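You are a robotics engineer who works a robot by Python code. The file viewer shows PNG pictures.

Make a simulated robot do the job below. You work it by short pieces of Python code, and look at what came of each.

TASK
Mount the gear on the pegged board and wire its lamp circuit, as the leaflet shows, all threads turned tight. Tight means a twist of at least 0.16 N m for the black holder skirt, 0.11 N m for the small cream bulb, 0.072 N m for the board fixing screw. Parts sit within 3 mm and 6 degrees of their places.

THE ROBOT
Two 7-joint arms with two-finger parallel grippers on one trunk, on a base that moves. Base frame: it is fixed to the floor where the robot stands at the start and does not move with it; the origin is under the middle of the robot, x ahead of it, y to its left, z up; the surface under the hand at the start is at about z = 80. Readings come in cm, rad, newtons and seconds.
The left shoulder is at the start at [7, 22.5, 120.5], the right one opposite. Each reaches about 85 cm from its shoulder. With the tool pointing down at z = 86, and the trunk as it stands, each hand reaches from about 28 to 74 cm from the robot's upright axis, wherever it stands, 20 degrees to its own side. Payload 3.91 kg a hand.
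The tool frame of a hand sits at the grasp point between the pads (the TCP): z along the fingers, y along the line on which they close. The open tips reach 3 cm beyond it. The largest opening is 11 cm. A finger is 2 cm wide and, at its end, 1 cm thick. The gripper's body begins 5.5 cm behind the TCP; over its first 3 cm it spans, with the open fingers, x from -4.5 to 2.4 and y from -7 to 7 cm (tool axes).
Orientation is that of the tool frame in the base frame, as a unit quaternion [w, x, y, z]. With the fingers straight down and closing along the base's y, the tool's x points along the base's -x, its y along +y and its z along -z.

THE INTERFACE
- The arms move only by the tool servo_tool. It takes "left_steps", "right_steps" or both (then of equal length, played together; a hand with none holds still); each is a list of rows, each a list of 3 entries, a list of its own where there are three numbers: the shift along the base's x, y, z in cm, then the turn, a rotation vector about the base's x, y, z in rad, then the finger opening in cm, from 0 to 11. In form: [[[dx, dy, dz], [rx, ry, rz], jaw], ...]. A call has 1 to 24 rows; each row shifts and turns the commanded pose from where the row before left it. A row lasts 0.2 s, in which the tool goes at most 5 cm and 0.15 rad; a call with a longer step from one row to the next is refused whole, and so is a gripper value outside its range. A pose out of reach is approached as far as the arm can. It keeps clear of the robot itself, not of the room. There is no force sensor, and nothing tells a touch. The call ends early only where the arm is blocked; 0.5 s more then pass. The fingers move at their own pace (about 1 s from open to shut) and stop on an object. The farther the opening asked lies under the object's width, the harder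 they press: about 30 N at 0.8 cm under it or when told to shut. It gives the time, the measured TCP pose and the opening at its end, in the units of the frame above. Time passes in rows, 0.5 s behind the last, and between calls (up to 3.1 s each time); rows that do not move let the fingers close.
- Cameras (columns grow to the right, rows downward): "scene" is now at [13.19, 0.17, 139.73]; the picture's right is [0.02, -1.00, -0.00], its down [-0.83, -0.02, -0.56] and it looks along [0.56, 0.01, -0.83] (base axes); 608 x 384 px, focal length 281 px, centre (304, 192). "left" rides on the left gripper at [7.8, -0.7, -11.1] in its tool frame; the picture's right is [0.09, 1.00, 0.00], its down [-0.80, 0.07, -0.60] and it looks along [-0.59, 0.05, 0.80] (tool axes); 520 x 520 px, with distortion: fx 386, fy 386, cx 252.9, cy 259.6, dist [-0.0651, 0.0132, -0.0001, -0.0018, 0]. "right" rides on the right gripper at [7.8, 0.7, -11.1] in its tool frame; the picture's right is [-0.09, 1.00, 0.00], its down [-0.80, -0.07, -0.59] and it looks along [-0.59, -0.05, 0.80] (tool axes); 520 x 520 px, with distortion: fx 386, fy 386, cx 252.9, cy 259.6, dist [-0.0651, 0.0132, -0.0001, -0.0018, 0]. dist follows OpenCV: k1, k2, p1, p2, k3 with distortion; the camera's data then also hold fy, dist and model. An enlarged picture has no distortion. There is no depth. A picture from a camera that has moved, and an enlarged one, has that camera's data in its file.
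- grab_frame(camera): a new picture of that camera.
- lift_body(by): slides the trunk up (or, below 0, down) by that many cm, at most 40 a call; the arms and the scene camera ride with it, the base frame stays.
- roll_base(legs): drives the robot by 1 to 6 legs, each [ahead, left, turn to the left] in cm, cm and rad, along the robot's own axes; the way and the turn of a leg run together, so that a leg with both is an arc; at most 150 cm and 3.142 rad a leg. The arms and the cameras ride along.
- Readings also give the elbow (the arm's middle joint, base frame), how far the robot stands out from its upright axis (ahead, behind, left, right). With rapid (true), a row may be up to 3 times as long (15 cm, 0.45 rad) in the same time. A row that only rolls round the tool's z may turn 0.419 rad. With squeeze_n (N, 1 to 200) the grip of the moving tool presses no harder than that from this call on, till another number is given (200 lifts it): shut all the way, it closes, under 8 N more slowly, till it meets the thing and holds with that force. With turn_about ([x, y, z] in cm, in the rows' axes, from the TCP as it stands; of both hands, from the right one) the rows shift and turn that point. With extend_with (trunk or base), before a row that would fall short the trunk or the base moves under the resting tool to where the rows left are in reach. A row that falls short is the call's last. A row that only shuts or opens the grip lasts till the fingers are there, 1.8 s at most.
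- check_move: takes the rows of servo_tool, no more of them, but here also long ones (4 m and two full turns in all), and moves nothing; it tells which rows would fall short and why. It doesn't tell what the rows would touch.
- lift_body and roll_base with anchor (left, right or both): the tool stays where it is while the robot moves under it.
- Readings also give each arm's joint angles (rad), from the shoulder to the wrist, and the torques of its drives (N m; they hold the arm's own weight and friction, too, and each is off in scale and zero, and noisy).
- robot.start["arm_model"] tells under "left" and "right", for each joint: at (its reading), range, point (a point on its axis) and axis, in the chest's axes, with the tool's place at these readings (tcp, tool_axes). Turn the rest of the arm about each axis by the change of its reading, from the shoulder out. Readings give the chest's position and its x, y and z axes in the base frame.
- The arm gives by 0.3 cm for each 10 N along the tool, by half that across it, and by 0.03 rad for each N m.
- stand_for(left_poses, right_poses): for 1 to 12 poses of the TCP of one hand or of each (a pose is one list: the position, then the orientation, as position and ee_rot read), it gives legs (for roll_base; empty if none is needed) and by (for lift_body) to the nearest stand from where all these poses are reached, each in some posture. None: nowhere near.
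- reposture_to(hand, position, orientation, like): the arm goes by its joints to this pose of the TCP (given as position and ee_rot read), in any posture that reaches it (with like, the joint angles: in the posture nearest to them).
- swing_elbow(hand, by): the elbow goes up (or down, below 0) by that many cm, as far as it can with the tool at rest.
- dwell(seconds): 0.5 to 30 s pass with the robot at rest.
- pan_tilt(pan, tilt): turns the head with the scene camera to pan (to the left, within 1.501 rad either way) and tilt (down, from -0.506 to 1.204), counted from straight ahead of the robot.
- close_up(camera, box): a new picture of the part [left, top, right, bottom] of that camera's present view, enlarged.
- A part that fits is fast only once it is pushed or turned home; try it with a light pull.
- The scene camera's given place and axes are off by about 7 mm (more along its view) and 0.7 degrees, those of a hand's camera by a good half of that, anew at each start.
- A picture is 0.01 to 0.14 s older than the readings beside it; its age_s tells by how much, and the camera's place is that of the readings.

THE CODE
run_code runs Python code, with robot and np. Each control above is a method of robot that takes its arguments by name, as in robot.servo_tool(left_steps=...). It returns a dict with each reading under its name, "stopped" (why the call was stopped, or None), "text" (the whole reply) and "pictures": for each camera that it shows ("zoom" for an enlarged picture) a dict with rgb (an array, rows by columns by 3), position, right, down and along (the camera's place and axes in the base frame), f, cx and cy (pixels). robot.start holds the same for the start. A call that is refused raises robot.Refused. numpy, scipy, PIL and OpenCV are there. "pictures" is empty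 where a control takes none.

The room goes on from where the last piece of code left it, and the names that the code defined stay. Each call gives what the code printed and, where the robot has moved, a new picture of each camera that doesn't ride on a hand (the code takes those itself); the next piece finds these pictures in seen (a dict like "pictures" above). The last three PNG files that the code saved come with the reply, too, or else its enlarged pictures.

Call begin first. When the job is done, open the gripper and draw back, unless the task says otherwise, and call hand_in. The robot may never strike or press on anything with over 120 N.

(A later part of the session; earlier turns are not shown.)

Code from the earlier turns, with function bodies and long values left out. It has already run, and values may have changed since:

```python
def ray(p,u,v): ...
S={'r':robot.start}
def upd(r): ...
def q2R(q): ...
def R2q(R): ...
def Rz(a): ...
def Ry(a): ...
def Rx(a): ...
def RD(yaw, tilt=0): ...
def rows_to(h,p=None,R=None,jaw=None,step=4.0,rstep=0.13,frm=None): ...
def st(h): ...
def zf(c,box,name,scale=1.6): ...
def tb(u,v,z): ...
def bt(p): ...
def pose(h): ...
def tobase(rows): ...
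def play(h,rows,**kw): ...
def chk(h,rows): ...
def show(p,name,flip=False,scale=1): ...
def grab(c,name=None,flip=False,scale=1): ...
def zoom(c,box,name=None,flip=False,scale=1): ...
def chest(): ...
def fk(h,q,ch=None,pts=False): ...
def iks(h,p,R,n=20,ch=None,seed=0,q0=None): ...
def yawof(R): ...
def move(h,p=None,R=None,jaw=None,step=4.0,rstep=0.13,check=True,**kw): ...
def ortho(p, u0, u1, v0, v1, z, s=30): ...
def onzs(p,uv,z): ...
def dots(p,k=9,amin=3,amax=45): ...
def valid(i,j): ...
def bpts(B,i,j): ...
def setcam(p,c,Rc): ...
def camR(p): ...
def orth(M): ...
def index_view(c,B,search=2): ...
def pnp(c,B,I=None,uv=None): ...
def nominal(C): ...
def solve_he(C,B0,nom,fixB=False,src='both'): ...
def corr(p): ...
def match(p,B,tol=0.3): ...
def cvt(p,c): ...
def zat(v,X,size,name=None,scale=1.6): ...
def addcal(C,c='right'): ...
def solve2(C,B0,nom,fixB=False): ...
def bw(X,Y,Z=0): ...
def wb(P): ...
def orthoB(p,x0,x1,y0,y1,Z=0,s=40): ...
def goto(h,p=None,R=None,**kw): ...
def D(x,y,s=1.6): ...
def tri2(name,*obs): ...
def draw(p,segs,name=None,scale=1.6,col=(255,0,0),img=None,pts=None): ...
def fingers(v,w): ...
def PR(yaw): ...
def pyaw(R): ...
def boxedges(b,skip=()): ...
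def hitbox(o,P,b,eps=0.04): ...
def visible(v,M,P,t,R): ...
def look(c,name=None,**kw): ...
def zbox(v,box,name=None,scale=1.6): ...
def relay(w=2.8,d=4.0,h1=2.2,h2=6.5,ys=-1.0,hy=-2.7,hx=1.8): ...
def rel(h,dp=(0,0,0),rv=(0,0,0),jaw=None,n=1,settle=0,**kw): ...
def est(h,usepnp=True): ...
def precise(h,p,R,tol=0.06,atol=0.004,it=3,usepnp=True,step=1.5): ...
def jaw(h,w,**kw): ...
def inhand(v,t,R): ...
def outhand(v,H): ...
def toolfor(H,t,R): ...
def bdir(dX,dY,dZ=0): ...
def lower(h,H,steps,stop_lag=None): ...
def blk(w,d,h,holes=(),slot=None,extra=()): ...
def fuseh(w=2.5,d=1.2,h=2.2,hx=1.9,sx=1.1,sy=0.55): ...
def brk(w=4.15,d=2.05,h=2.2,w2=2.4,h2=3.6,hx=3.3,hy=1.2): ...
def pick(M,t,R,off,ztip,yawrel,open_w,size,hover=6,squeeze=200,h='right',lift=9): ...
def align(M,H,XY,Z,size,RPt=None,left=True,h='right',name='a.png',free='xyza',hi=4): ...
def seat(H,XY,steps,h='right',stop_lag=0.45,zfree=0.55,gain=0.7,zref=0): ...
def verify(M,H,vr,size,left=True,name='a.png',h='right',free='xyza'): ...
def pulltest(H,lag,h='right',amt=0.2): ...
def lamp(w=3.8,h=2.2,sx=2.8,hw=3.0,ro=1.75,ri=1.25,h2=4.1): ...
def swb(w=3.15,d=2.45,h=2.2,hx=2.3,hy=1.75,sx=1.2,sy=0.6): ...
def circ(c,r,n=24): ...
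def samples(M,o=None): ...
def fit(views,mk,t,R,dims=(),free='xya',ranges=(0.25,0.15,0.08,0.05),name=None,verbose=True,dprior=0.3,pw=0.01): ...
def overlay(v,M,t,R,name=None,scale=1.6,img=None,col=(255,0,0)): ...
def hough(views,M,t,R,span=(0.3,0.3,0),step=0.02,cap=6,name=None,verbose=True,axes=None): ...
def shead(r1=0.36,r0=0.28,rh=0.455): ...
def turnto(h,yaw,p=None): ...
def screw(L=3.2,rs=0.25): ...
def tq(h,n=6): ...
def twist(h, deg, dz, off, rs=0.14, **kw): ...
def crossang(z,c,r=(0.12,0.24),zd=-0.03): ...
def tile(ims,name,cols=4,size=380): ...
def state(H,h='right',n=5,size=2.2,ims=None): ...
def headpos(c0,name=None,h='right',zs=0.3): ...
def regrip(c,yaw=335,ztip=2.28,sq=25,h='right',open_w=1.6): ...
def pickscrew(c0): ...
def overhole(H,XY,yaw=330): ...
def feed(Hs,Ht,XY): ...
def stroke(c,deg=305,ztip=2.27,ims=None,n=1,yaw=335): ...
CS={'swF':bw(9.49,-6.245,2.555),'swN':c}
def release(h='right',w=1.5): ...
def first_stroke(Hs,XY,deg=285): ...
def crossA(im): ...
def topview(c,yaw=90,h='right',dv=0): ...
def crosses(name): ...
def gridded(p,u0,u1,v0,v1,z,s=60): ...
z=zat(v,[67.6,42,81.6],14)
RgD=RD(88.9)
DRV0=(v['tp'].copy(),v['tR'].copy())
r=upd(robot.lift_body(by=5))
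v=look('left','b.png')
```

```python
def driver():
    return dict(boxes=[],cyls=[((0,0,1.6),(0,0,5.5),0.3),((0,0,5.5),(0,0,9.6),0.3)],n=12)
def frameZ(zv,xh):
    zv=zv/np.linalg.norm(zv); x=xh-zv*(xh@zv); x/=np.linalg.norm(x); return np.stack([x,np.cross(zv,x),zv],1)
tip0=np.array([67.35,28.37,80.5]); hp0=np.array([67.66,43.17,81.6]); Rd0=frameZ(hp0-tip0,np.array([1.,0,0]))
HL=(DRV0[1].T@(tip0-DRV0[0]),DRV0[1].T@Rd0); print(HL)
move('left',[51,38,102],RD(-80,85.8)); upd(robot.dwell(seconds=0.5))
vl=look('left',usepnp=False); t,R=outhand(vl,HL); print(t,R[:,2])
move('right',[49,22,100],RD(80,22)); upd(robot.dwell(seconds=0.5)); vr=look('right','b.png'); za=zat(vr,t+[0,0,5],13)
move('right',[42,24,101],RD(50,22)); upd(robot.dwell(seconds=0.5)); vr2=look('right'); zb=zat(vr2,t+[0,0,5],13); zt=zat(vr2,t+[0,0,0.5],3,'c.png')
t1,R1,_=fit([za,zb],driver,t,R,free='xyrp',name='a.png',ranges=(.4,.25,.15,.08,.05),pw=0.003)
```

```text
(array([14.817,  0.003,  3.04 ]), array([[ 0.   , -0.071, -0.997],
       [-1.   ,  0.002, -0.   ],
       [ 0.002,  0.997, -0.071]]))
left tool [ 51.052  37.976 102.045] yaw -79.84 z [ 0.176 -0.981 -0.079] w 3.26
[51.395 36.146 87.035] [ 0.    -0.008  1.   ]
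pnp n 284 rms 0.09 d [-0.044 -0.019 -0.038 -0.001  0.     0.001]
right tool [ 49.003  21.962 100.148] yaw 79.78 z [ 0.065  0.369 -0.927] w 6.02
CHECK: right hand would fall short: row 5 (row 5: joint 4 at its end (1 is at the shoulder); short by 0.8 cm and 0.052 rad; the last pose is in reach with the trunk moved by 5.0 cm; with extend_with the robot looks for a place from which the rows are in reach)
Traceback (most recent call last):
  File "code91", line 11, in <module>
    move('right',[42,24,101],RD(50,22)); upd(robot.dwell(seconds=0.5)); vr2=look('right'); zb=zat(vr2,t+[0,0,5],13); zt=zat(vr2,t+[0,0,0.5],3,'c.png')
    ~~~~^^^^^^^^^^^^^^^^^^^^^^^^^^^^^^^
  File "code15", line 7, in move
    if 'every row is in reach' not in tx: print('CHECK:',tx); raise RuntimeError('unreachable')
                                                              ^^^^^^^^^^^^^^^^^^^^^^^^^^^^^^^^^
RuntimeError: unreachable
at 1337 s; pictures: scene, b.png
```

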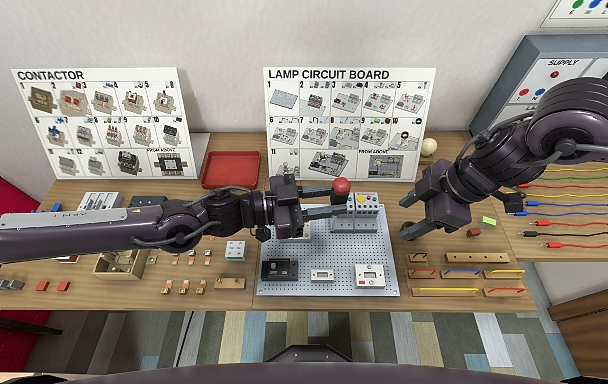

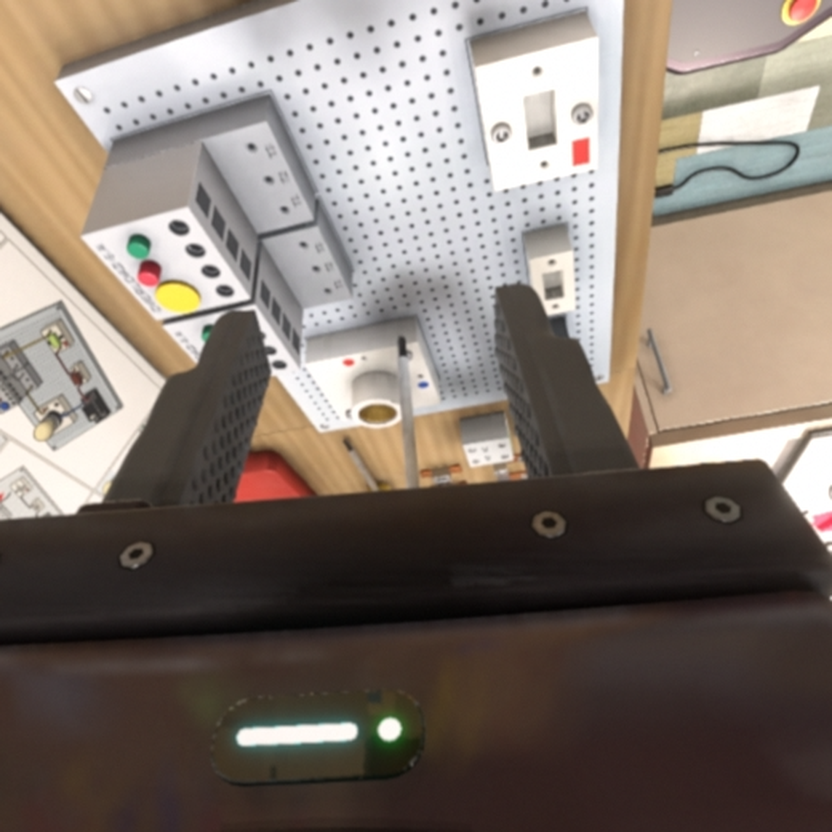

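```python
move('right',[59,26,100],RD(128,24)); upd(robot.dwell(seconds=0.5)); vr2=look('right'); zb=zat(vr2,t+[0,0,5],13); zt=zat(vr2,t+[0,0,0.5],3,'c.png')
t1,R1,_=fit([za,zb],driver,t,R,free='xyrp',name='a.png',ranges=(.4,.25,.15,.08,.05),pw=0.003)
```

```text
pnp n 264 rms 0.09 d [ 0.06  -0.003  0.031 -0.001 -0.     0.001]
right tool [58.844 26.036 99.796] yaw 128.04 z [-0.252  0.321 -0.913] w 6.02
fit t [51.658 36.106 87.035] yaw -79.74 up [-0.019 -0.012  1.   ] dims [] n 55 med 0.0028
at 1340 s; pictures: scene, c.png, a.png
```

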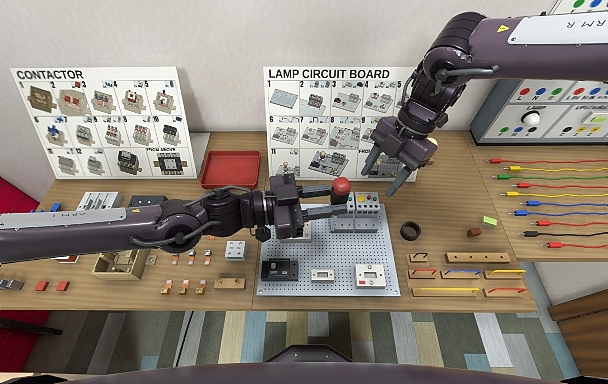

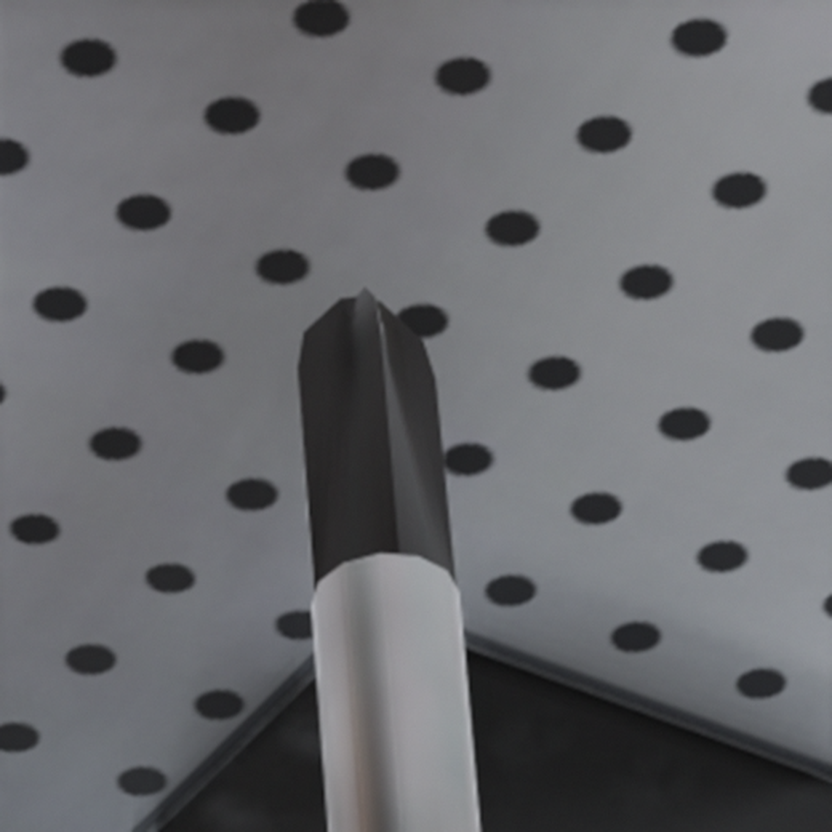

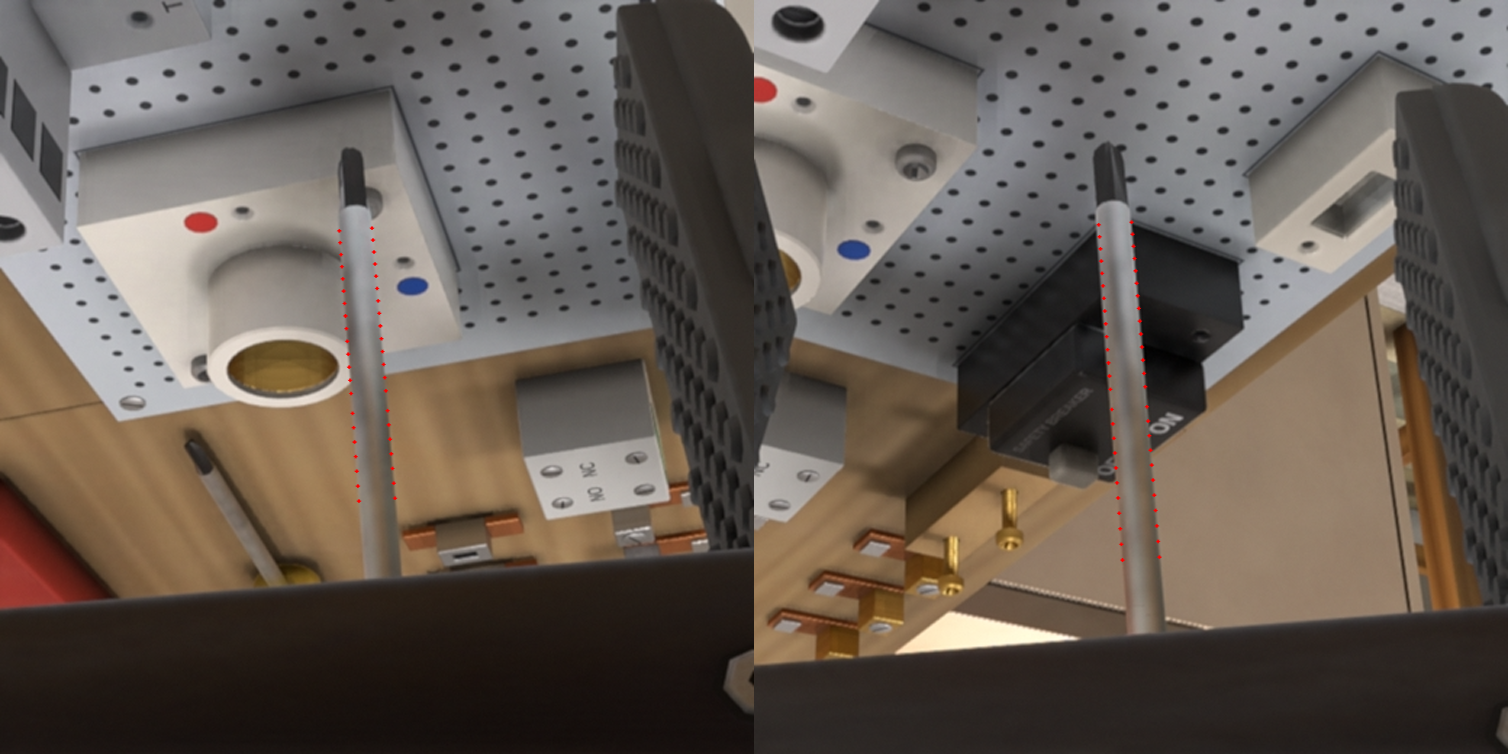

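```python
def driver():
    return dict(boxes=[],cyls=[((0,0,1.6),(0,0,5.5),0.285),((0,0,5.5),(0,0,9.6),0.285)],n=12)
HL=inhand(vl,t1,R1)
rel('left',rv=np.cross(R1[:,2],[0,0,1]),settle=2); vl=look('left',usepnp=False); t,R=outhand(vl,HL); print(t,R[:,2])
g=t+R[:,2]*(15.0+1.6+3); print('right TCP',g)
move('right',[56,24,110],RD(100),jaw=6.5); move('right',[g[0],g[1]-5,113],RD(100)); move('right',[g[0],g[1],113],RD(100),step=2); st('right')
vr=precise('right',g+[0,0,3.5],RD(100),it=1); show(vr,'a.png',scale=1.6)
vr=precise('right',g,RD(100),it=1,step=1); 
HD=dict(boxes=[],cyls=[((0,0,15.5),(0,0,19),1.63),((0,0,1.6),(0,0,9.6),0.285)])
overlay(vr,HD,t,R,'b.png'); st('right')
```

```text
left tool [ 51.096  37.968 102.044] yaw -79.94 z [ 0.173 -0.983 -0.063] w 3.26
[51.418 35.807 87.064] [0.    0.007 1.   ]
right TCP [ 51.421  35.948 106.664]
right t 1345.3 p [ 51.46  35.81 112.84] z [-0.002  0.004 -1.   ] yaw 100.1 w 6.53 q [ 2.24  0.39 -1.96  1.93 -1.24  0.53  1.33] tq [14.16, 2.12, 6.55, -2.41, 0.05, 0.18, 0.01]
right precise err [ 0.005 -0.054 -0.021] [-0.004 -0.005  0.   ] pnp True it 1
right precise err [-0.096 -0.013  0.067] [ 0.003 -0.002 -0.005] pnp True it 1
right t 1347.5 p [ 51.47  36.03 106.6 ] z [-0.    -0.004 -1.   ] yaw 100.2 w 6.53 q [ 2.12  0.36 -2.03  1.94 -1.16  0.38  1.36] tq [14.65, 2.26, 6.85, -1.47, 0.1, 0.01, 0.01]
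at 1348 s; pictures: scene, a.png, b.png
```

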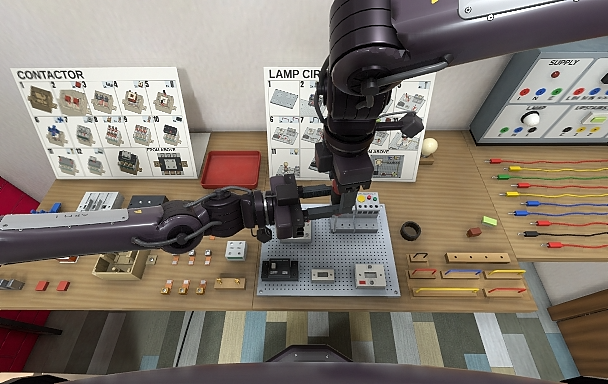

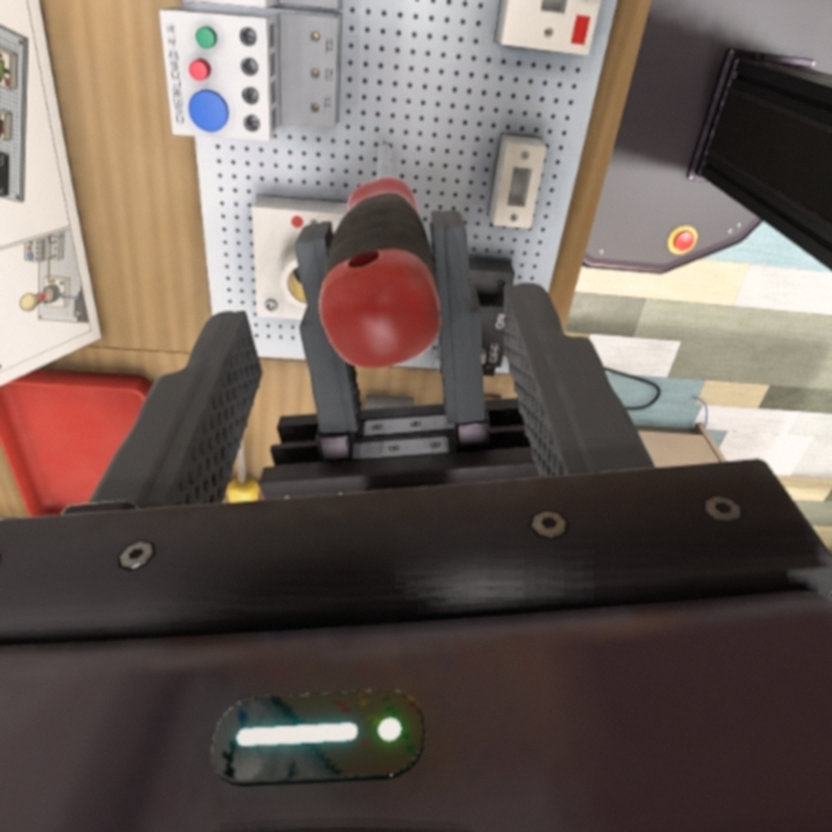

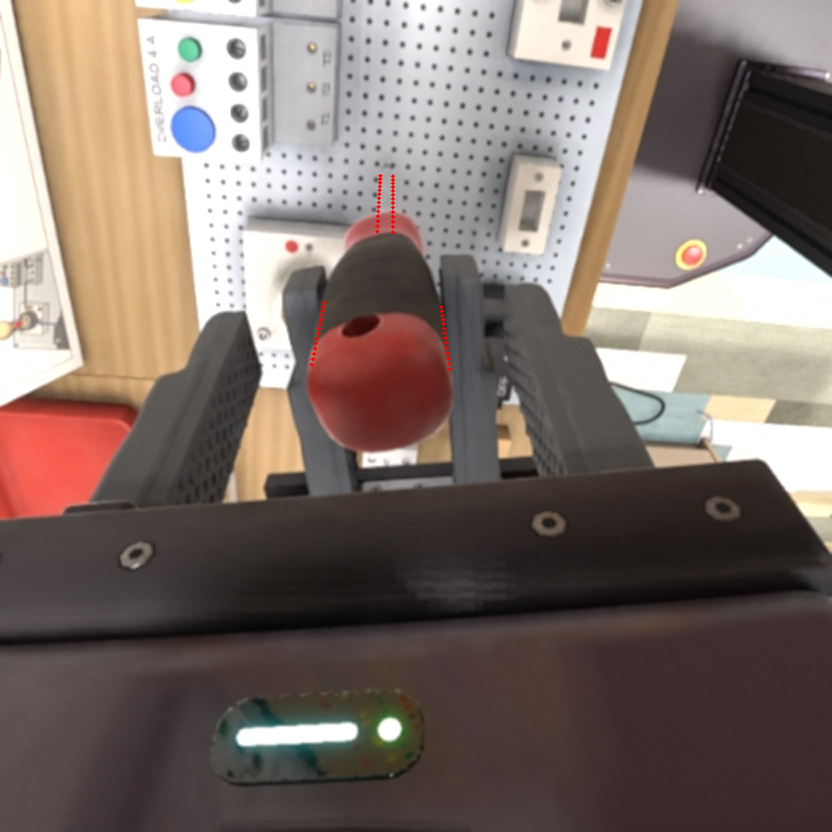

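```python
jaw('right',0,squeeze_n=200); upd(robot.dwell(seconds=0.5))
vl=look('left','a.png',usepnp=False); vr=look('right','b.png'); st('left'); st('right')
t,R=outhand(vl,HL); HR=inhand(vr,t,R); print(HR)
HAND=dict(l=(vl['tp'].copy(),vl['tR'].copy()),r=(vr['tp'].copy(),vr['tR'].copy()))
```

```text
width 3.25
left tool [ 51.084  38.04  102.043] yaw -79.89 z [ 0.174 -0.983 -0.065] w 3.26
pnp n 255 rms 0.1 d [ 0.045 -0.048 -0.054 -0.     0.     0.   ]
right tool [ 51.435  35.907 106.659] yaw 100.26 z [ 0.    -0.005 -1.   ] w 3.25
left t 1349.7 p [ 51.02  37.98 102.05] z [ 0.175 -0.982 -0.066] yaw -79.8 w 3.26 q [ 1.1   0.89 -1.86  1.96  0.26  0.33  1.02] tq [12.45, 1.37, 7.87, 5.69, 1.5, 0.95, -0.13]
right t 1349.7 p [ 51.34  35.91 106.72] z [ 0.001 -0.006 -1.   ] yaw 100.2 w 3.25 q [ 2.12  0.36 -2.03  1.95 -1.16  0.38  1.36] tq [14.6, 1.89, 6.45, -2.49, 0.16, -0.4, -0.03]
(array([-0.1  ,  0.045, 19.599]), array([[-0.001,  1.   , -0.001],
       [ 1.   ,  0.001, -0.003],
       [-0.003, -0.001, -1.   ]]))
at 1350 s; pictures: scene, a.png, b.png
```

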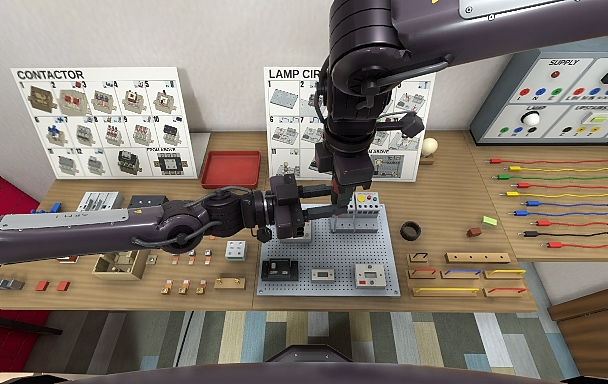

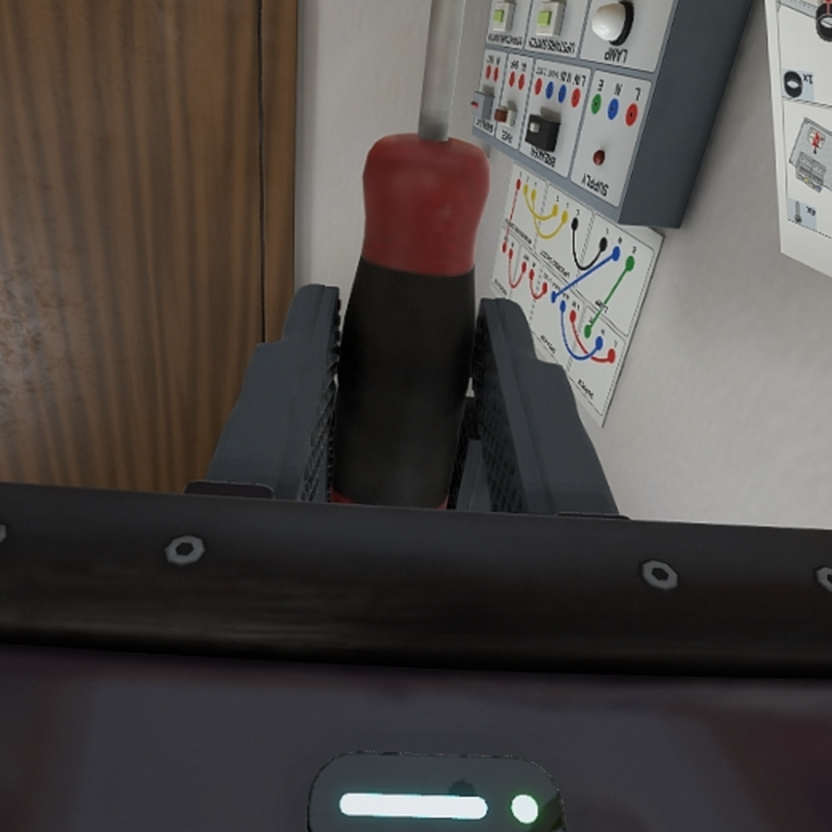

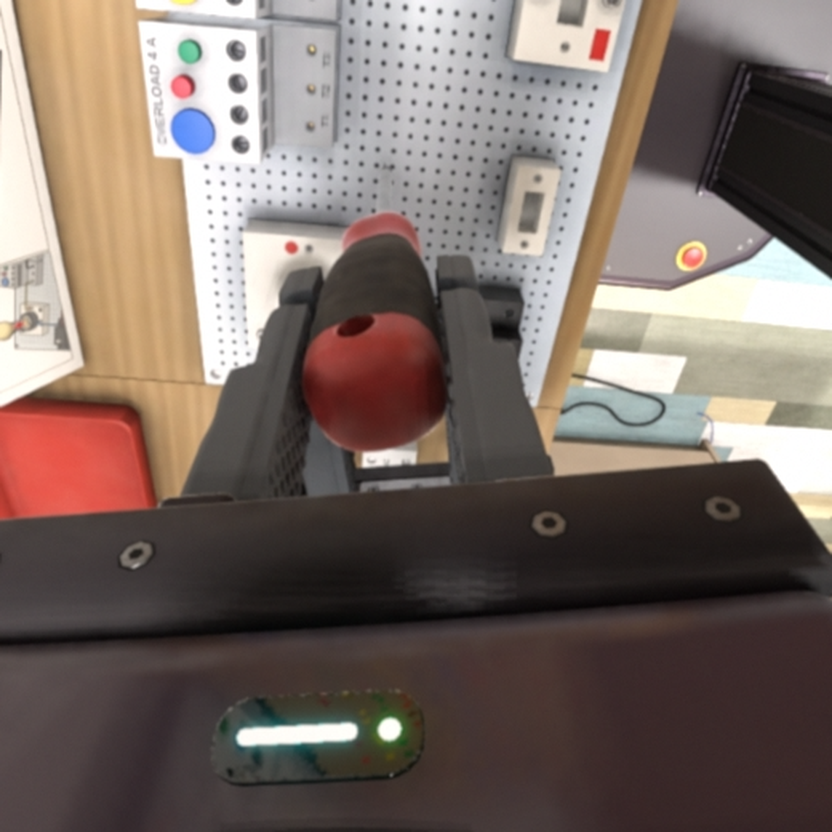

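```python
jaw('left',7.5); zl_=pose('left')[1][:,2]; rel('left',-zl_*7,n=5); 
move('left',[50,52,101],RD(-85,60),jaw=11); move('left',[50,53,95],RD(-90,42)); upd(robot.dwell(seconds=0.5))
vl=look('left','b.png'); vr=look('right'); t,R=outhand(vr,HR)
za=zat(vl,t+[0,0,5],13); zb=zat(vr,t+[0,0,3],5); zt=zat(vl,t+[0,0,0.5],3,'c.png')
show(np.hstack([overlay(z_,driver(),t,R,scale=1.45) for z_ in(za,zb)]),'a.png')
```

```text
width 7.51
pnp n 237 rms 0.09 d [-0.052  0.075 -0.015  0.001 -0.001 -0.   ]
left tool [50.059 52.882 94.863] yaw -89.92 z [ 0.003 -0.673 -0.739] w 11.0
pnp n 267 rms 0.09 d [ 0.019 -0.055 -0.046 -0.    -0.001 -0.   ]
right tool [ 51.506  35.938 106.639] yaw 100.26 z [ 0.001 -0.005 -1.   ] w 3.25
at 1356 s; pictures: scene, b.png, c.png, a.png
```

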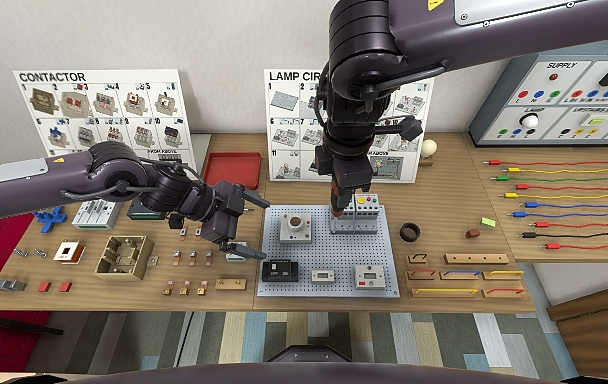

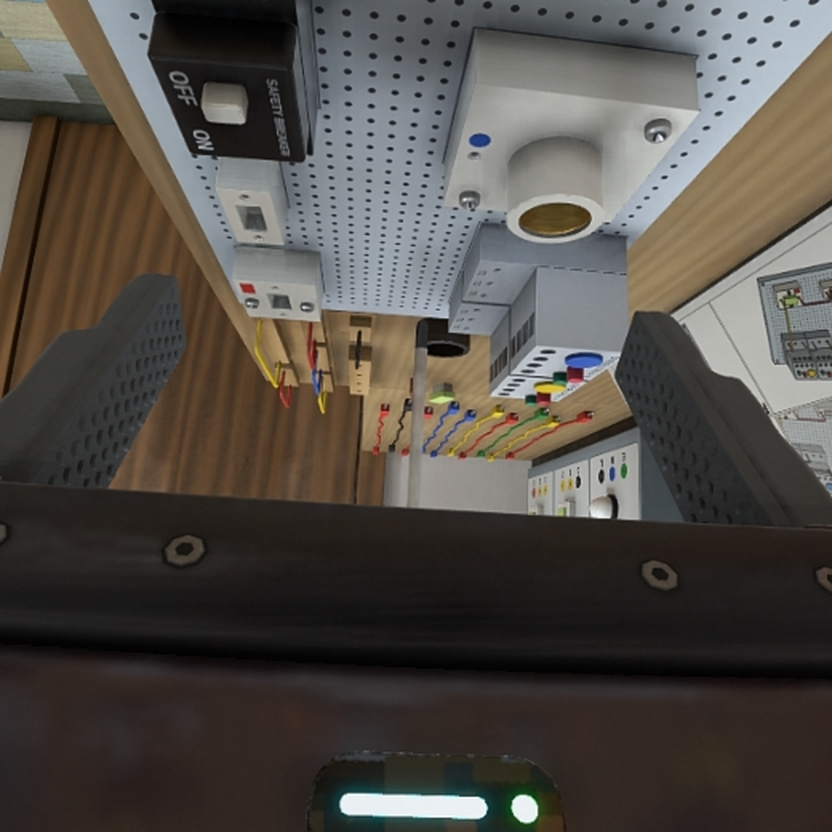

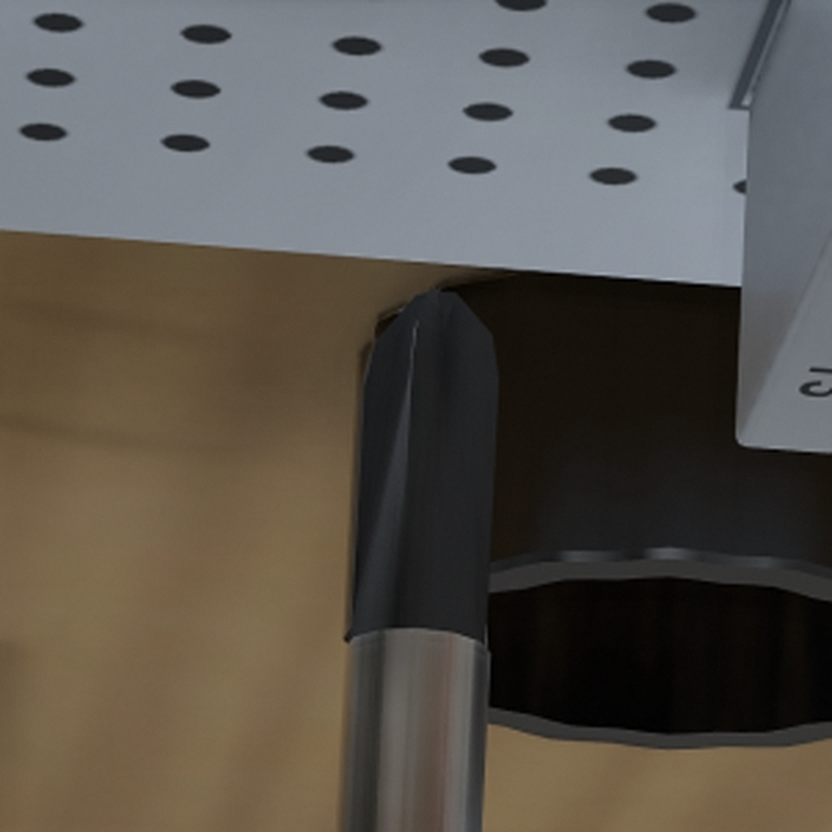

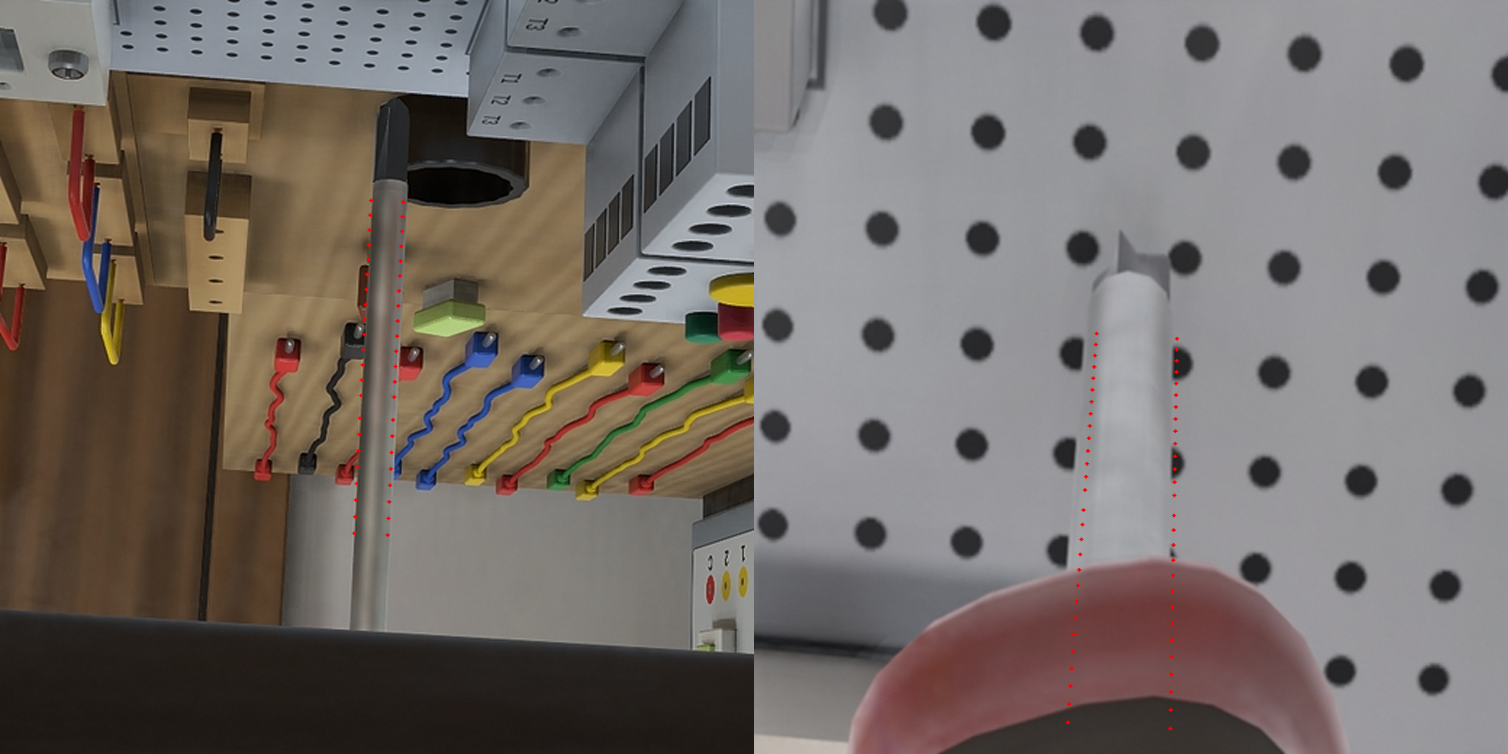

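```python
def xf(v,a,b):
    Rr=b['tR']@a['tR'].T; q=setcam(v,b['tp']+Rr@(v['position']-a['tp']),Rr@camR(v)); q['grips']=[]; return q
def driver():
    return dict(boxes=[],cyls=[((0,0,1.5),(0,0,5.5),0.29),((0,0,5.5),(0,0,9.0),0.29)],n=12)
def tipfit(views,t,R,name=None):
    M=driver(); t=hough(views,M,t,R,span=(.3,.3,0),step=0.03,verbose=False)
    return fit(views,driver,t,R,free='xyrp',name=name,ranges=(.08,.05,.04),pw=0.003)[:2]
vr_a,za_a,zt_a=vr,za,zt
move('right',[51.5,36,104.5],RD(185)); upd(robot.dwell(seconds=0.5))
vl=look('left'); vr=look('right'); t,R=outhand(vr,HR); za=zat(vl,t+[0,0,5],12); zt=zat(vl,t+[0,0,0.5],3)
t1,R1=tipfit([za,xf(za_a,vr_a,vr)],t,R,'a.png')
zz=xf(zt_a,vr_a,vr); o,d=ray(zz,*D(437,292)); s_=np.linalg.lstsq(np.stack([R1[:,2],-d],1),o-t1,rcond=None)[0]; print('tip shift',s_[0]); t1=t1+R1[:,2]*s_[0]
HR=inhand(vr,t1,R1); print(HR)
draw(zt,[[t1,t1+R1[:,2]*1.3]],'b.png')
```

```text
pnp n 228 rms 0.09 d [-0.053  0.072 -0.019  0.    -0.001 -0.   ]
left tool [50.044 52.874 94.876] yaw -89.92 z [ 0.003 -0.674 -0.739] w 11.0
pnp n 323 rms 0.09 d [-0.015 -0.003  0.017  0.001 -0.001 -0.   ]
right tool [ 51.455  35.848 104.529] yaw -175.22 z [-0.002  0.005 -1.   ] w 3.25
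fit t [51.382 35.946 84.93 ] yaw 4.74 up [ 0.002 -0.008  1.   ] dims [] n 75 med 0.0105
tip shift -0.15103219580105245
(array([-0.03 , -0.004, 19.75 ]), array([[-0.001,  1.   , -0.001],
       [ 1.   ,  0.001,  0.003],
       [ 0.003, -0.001, -1.   ]]))
at 1360 s; pictures: scene, a.png, b.png
```

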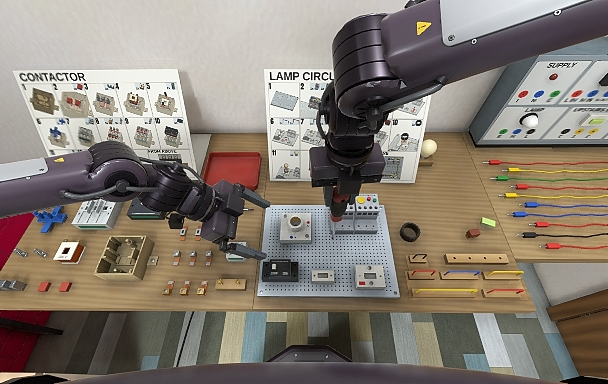

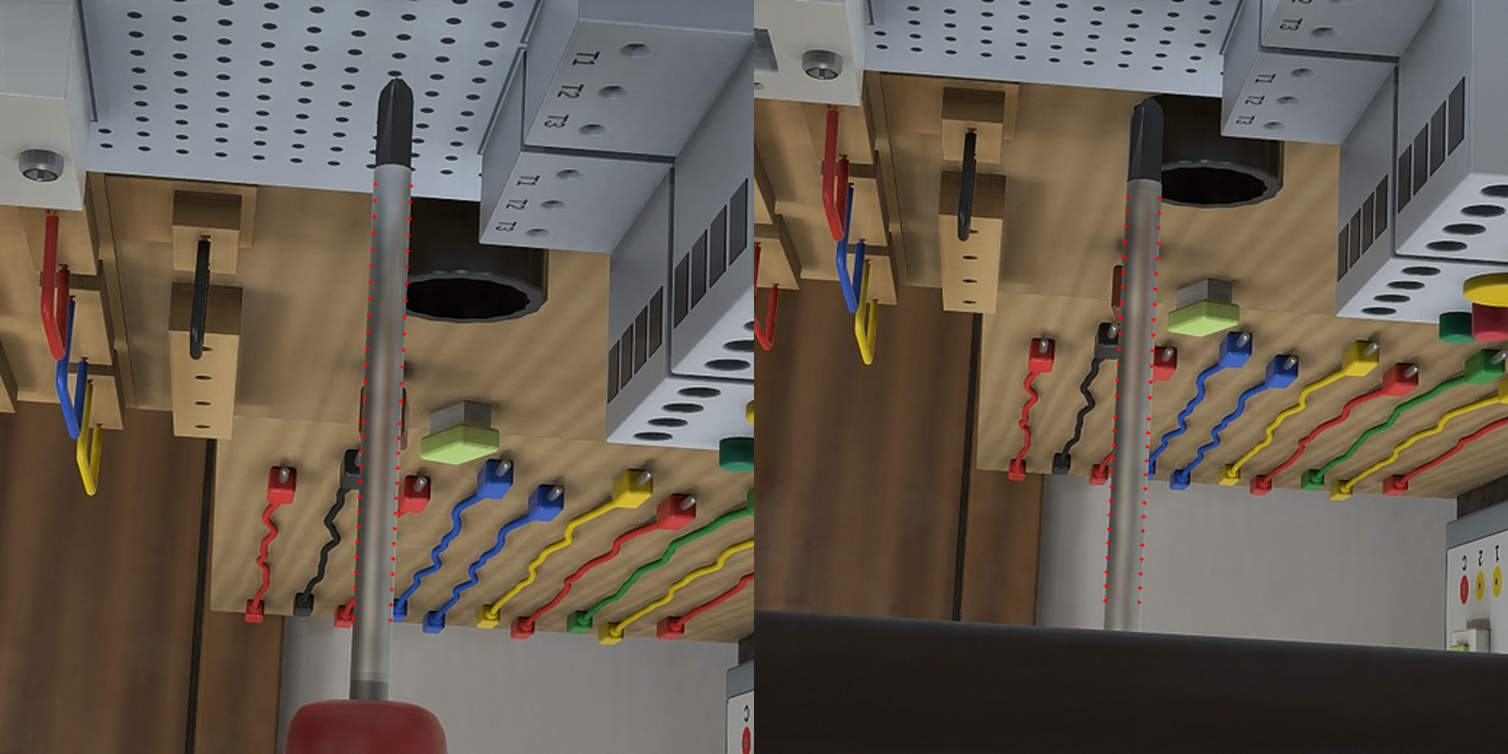

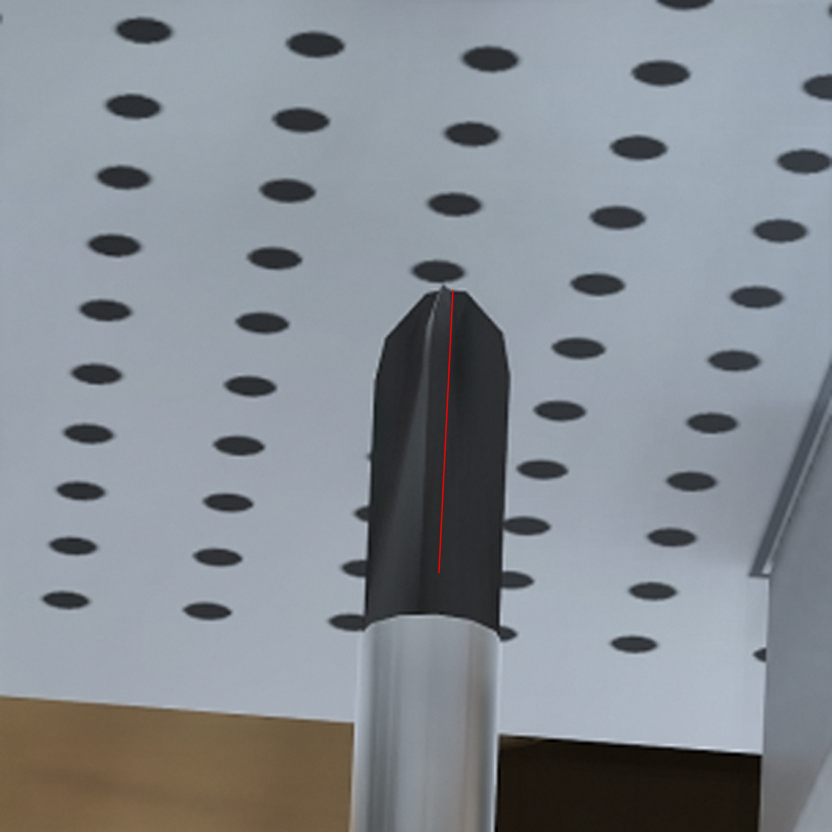

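```python
def overscrew(k,yaw):
    b=wb(CS[k]); Rt=RD(yaw)
    def P(Z): return bw(b[0],b[1],Z)-Rt@HR[0]
    p0=pose('right')[0]; move('right',[p0[0],p0[1],max(p0[2],P(6.0)[2])],None,step=2); turnto('right',yaw,P(6.0)); move('right',P(4),Rt,step=1.5)
    v=precise('right',P(3.4),Rt,it=2,tol=0.06,atol=0.004)
    for it in range(4):
        v=est('right'); d=bw(b[0],b[1],3.0)-outhand(v,HR)[0]
        if np.abs(d[:2]).max()<0.04 and abs(d[2])<0.12: break
        rel('right',d*0.9,settle=2)
    v=est('right'); t=outhand(v,HR)[0]; print('tip',wb(t),'yaw',yawof(v['tR'])); return v
def tipview(k,name,extra=None):
    vl=look('left',verbose=False); vr=look('right',verbose=False); t,R=outhand(vr,HR); c=CS[k]
    ims=[draw(z_,[[t,t+R[:,2]*0.6]],scale=1.45,pts=[c]) for z_ in(zat(vl,c+[0,0,.3],3),zat(vr,c+[0,0,.3],3))]; show(np.hstack(ims),name); return ims
move('left',[44,50,95],RD(-90,38))
v=overscrew('swF',165.3); _=tipview('swF','a.png'); st('right')
```

```text
right precise err [ 0.036 -0.059  0.012] [-0.001  0.001  0.003] pnp True it 2
tip [ 9.505 -6.241  2.968] yaw 165.1433748107063
right t 1365.7 p [ 44.63  27.79 104.14] z [-0.     0.002 -1.   ] yaw 165.2 w 3.25 q [ 2.22  0.63 -2.21  2.3  -1.07  0.24  0.25] tq [12.25, 0.02, 5.79, -0.58, 0.13, 0.04, 0.02]
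at 1366 s; pictures: scene, a.png
```

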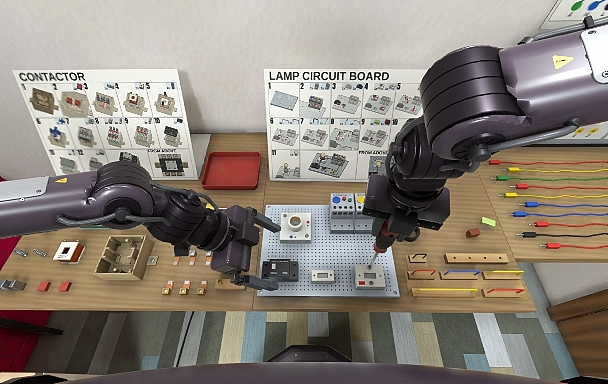

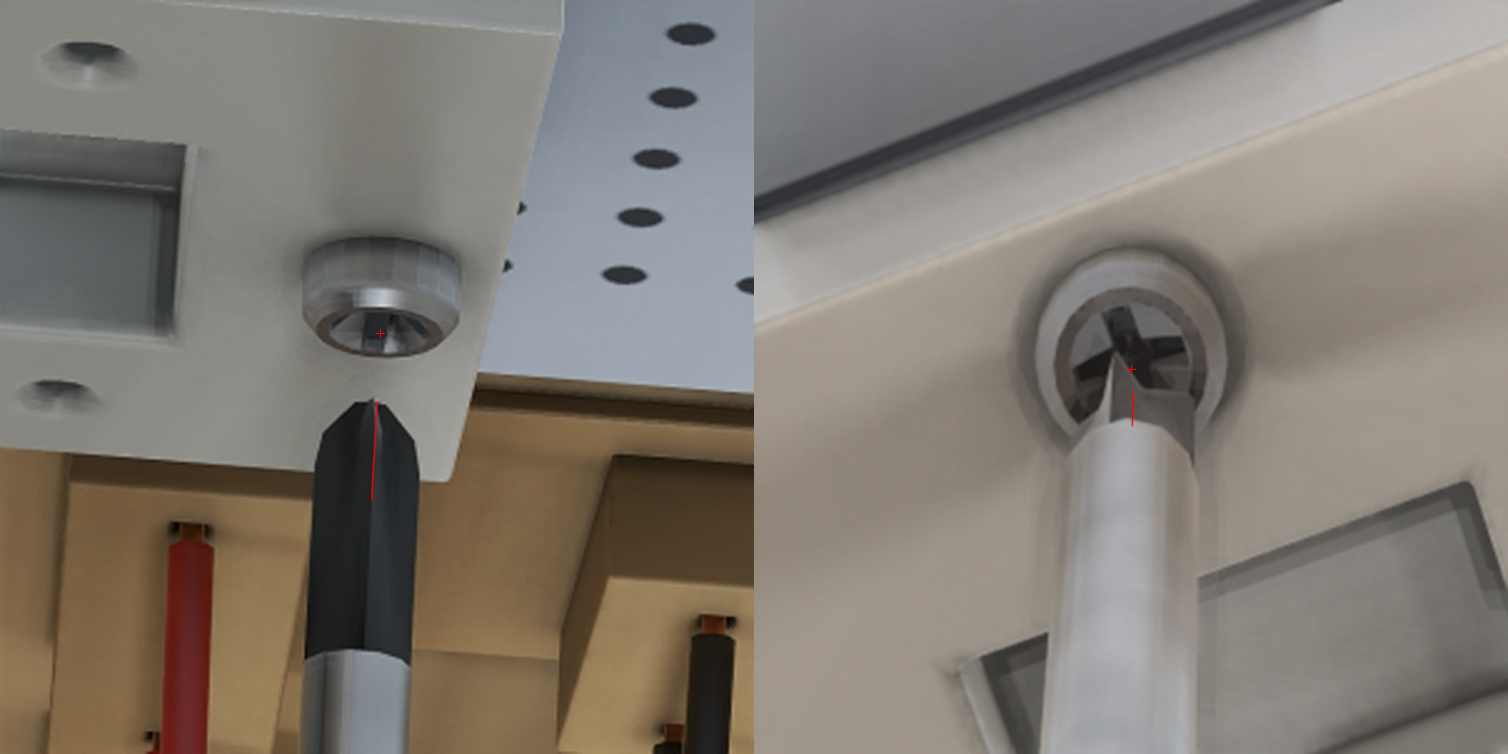

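```python
b=wb(CS['swF'])
vr,lag=seat(HR,b[:2]+[0,0.02],[0.25,0.2,0.15,0.15,0.1,0.1,0.1,0.1],gain=0.5,zfree=2.7,stop_lag=0.22)
_=tipview('swF','a.png'); print(tq('right',10))
```

```text
cmd 2.72 at [ 9.465 -6.255  2.803] yaw -14.22 up [-0.002 -0.004] lag 0.09 pnp True w 3.25 tq [11.72, -0.49, 5.56, -0.83]
cmd 2.52 at [ 9.481 -6.199  2.526] yaw -14.22 up [-0.003 -0.004] lag 0.01 pnp True w 3.25 tq [11.77, -0.79, 5.61, -0.83]
cmd 2.37 at [ 9.541 -6.17   2.447] yaw -14.2 up [-0.003 -0.004] lag 0.08 pnp True w 3.25 tq [11.88, 0.13, 5.58, -0.8]
cmd 2.22 at [ 9.499 -6.201  2.268] yaw -14.21 up [-0.001 -0.004] lag 0.05 pnp True w 3.25 tq [11.65, -0.37, 5.56, -1.03]
cmd 2.12 at [ 9.503 -6.201  2.238] yaw -14.26 up [-0.004 -0.003] lag 0.12 pnp True w 3.25 tq [11.49, -0.62, 5.28, -0.17]
cmd 2.02 at [ 9.502 -6.202  2.239] yaw -14.18 up [-0.004 -0.004] lag 0.22 pnp True w 3.25 tq [10.8, -0.25, 4.48, -0.17]
[10.706 -0.54   4.601 -0.354  0.138 -0.005 -0.018]
at 1375 s; pictures: scene, a.png
```

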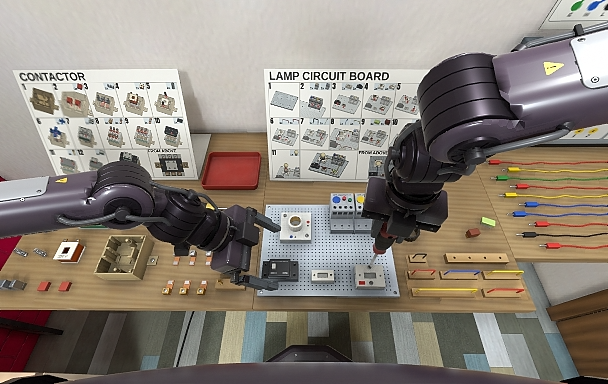

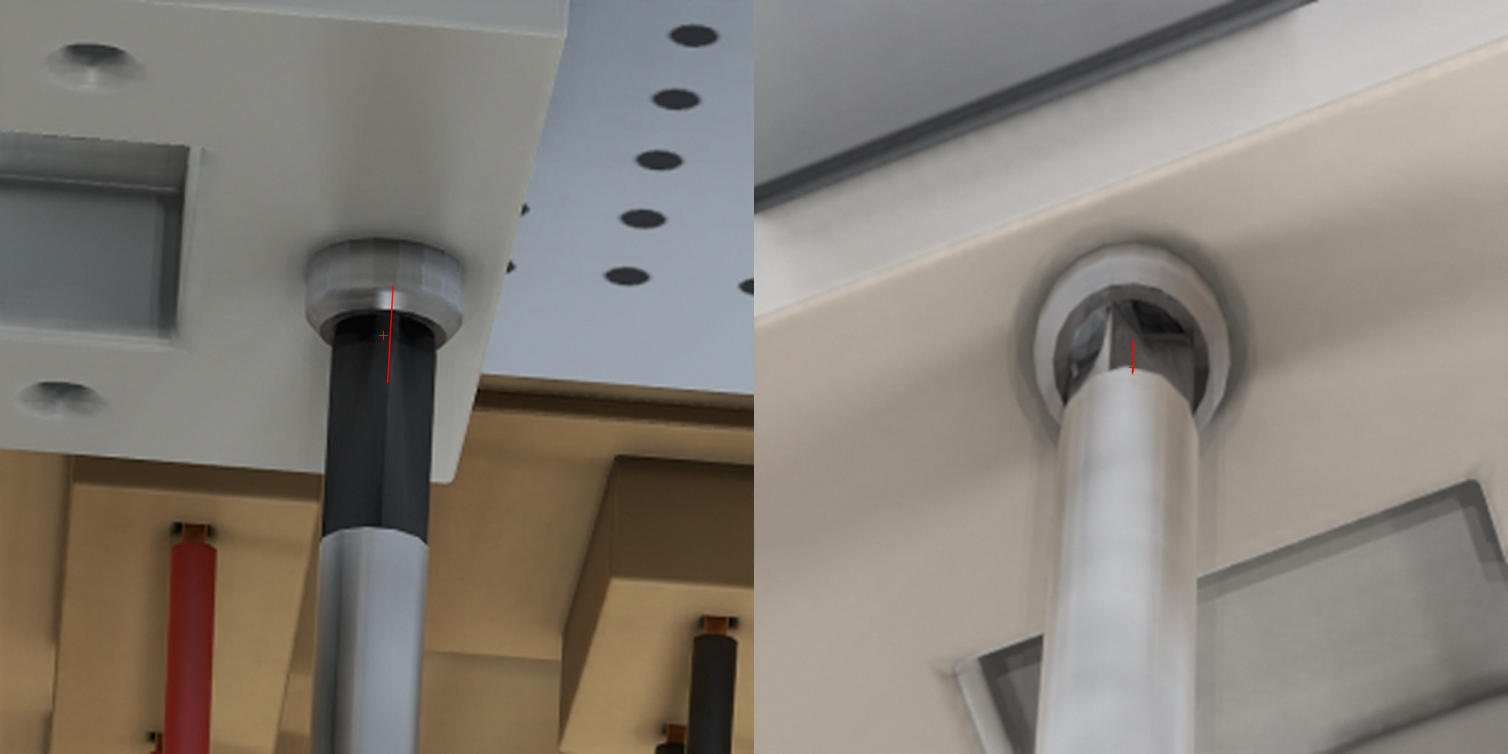

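```python
def tighten(k,base,steps=12,deg=2.0,goal=0.14,ims=None):
    for i in range(steps):
        r=rel('right',rv=[0,0,-np.radians(deg)]); q0=r['right_joint torques'][6]; q=tq('right',6)[6]; v=est('right'); t,R=outhand(v,HR)
        print('yaw',round(yawof(v['tR'])%360,2),'tip',wb(t),'tq now',round(q0-base,3),'rest',round(q-base,3),'w',S['r']['right_grip_width'])
        if ims is not None: ims.append(zat(look('left',verbose=False),CS[k]+[0,0,.3],2.5)['rgb'])
        if q-base>goal or wb(t)[2]>2.36: break
rel('right',[0,0,-0.08]); ims=[]
tighten('swF',-0.02,steps=8,ims=ims); tile(ims,'a.png',4)
```

```text
yaw 163.53 tip [ 9.508 -6.19   2.239] tq now 0.05 rest 0.003 w 3.25
yaw 161.61 tip [ 9.507 -6.196  2.228] tq now 0.04 rest 0.02 w 3.25
yaw 159.19 tip [ 9.512 -6.19   2.236] tq now 0.14 rest 0.057 w 3.25
yaw 157.52 tip [ 9.5   -6.207  2.232] tq now 0.12 rest 0.067 w 3.25
yaw 155.44 tip [ 9.502 -6.205  2.235] tq now 0.19 rest 0.072 w 3.25
yaw 153.61 tip [ 9.503 -6.203  2.236] tq now 0.17 rest 0.082 w 3.25
yaw 151.45 tip [ 9.507 -6.2    2.234] tq now 0.14 rest 0.073 w 3.25
yaw 149.59 tip [ 9.51  -6.198  2.228] tq now 0.17 rest 0.087 w 3.25
at 1404 s; pictures: scene, a.png
```

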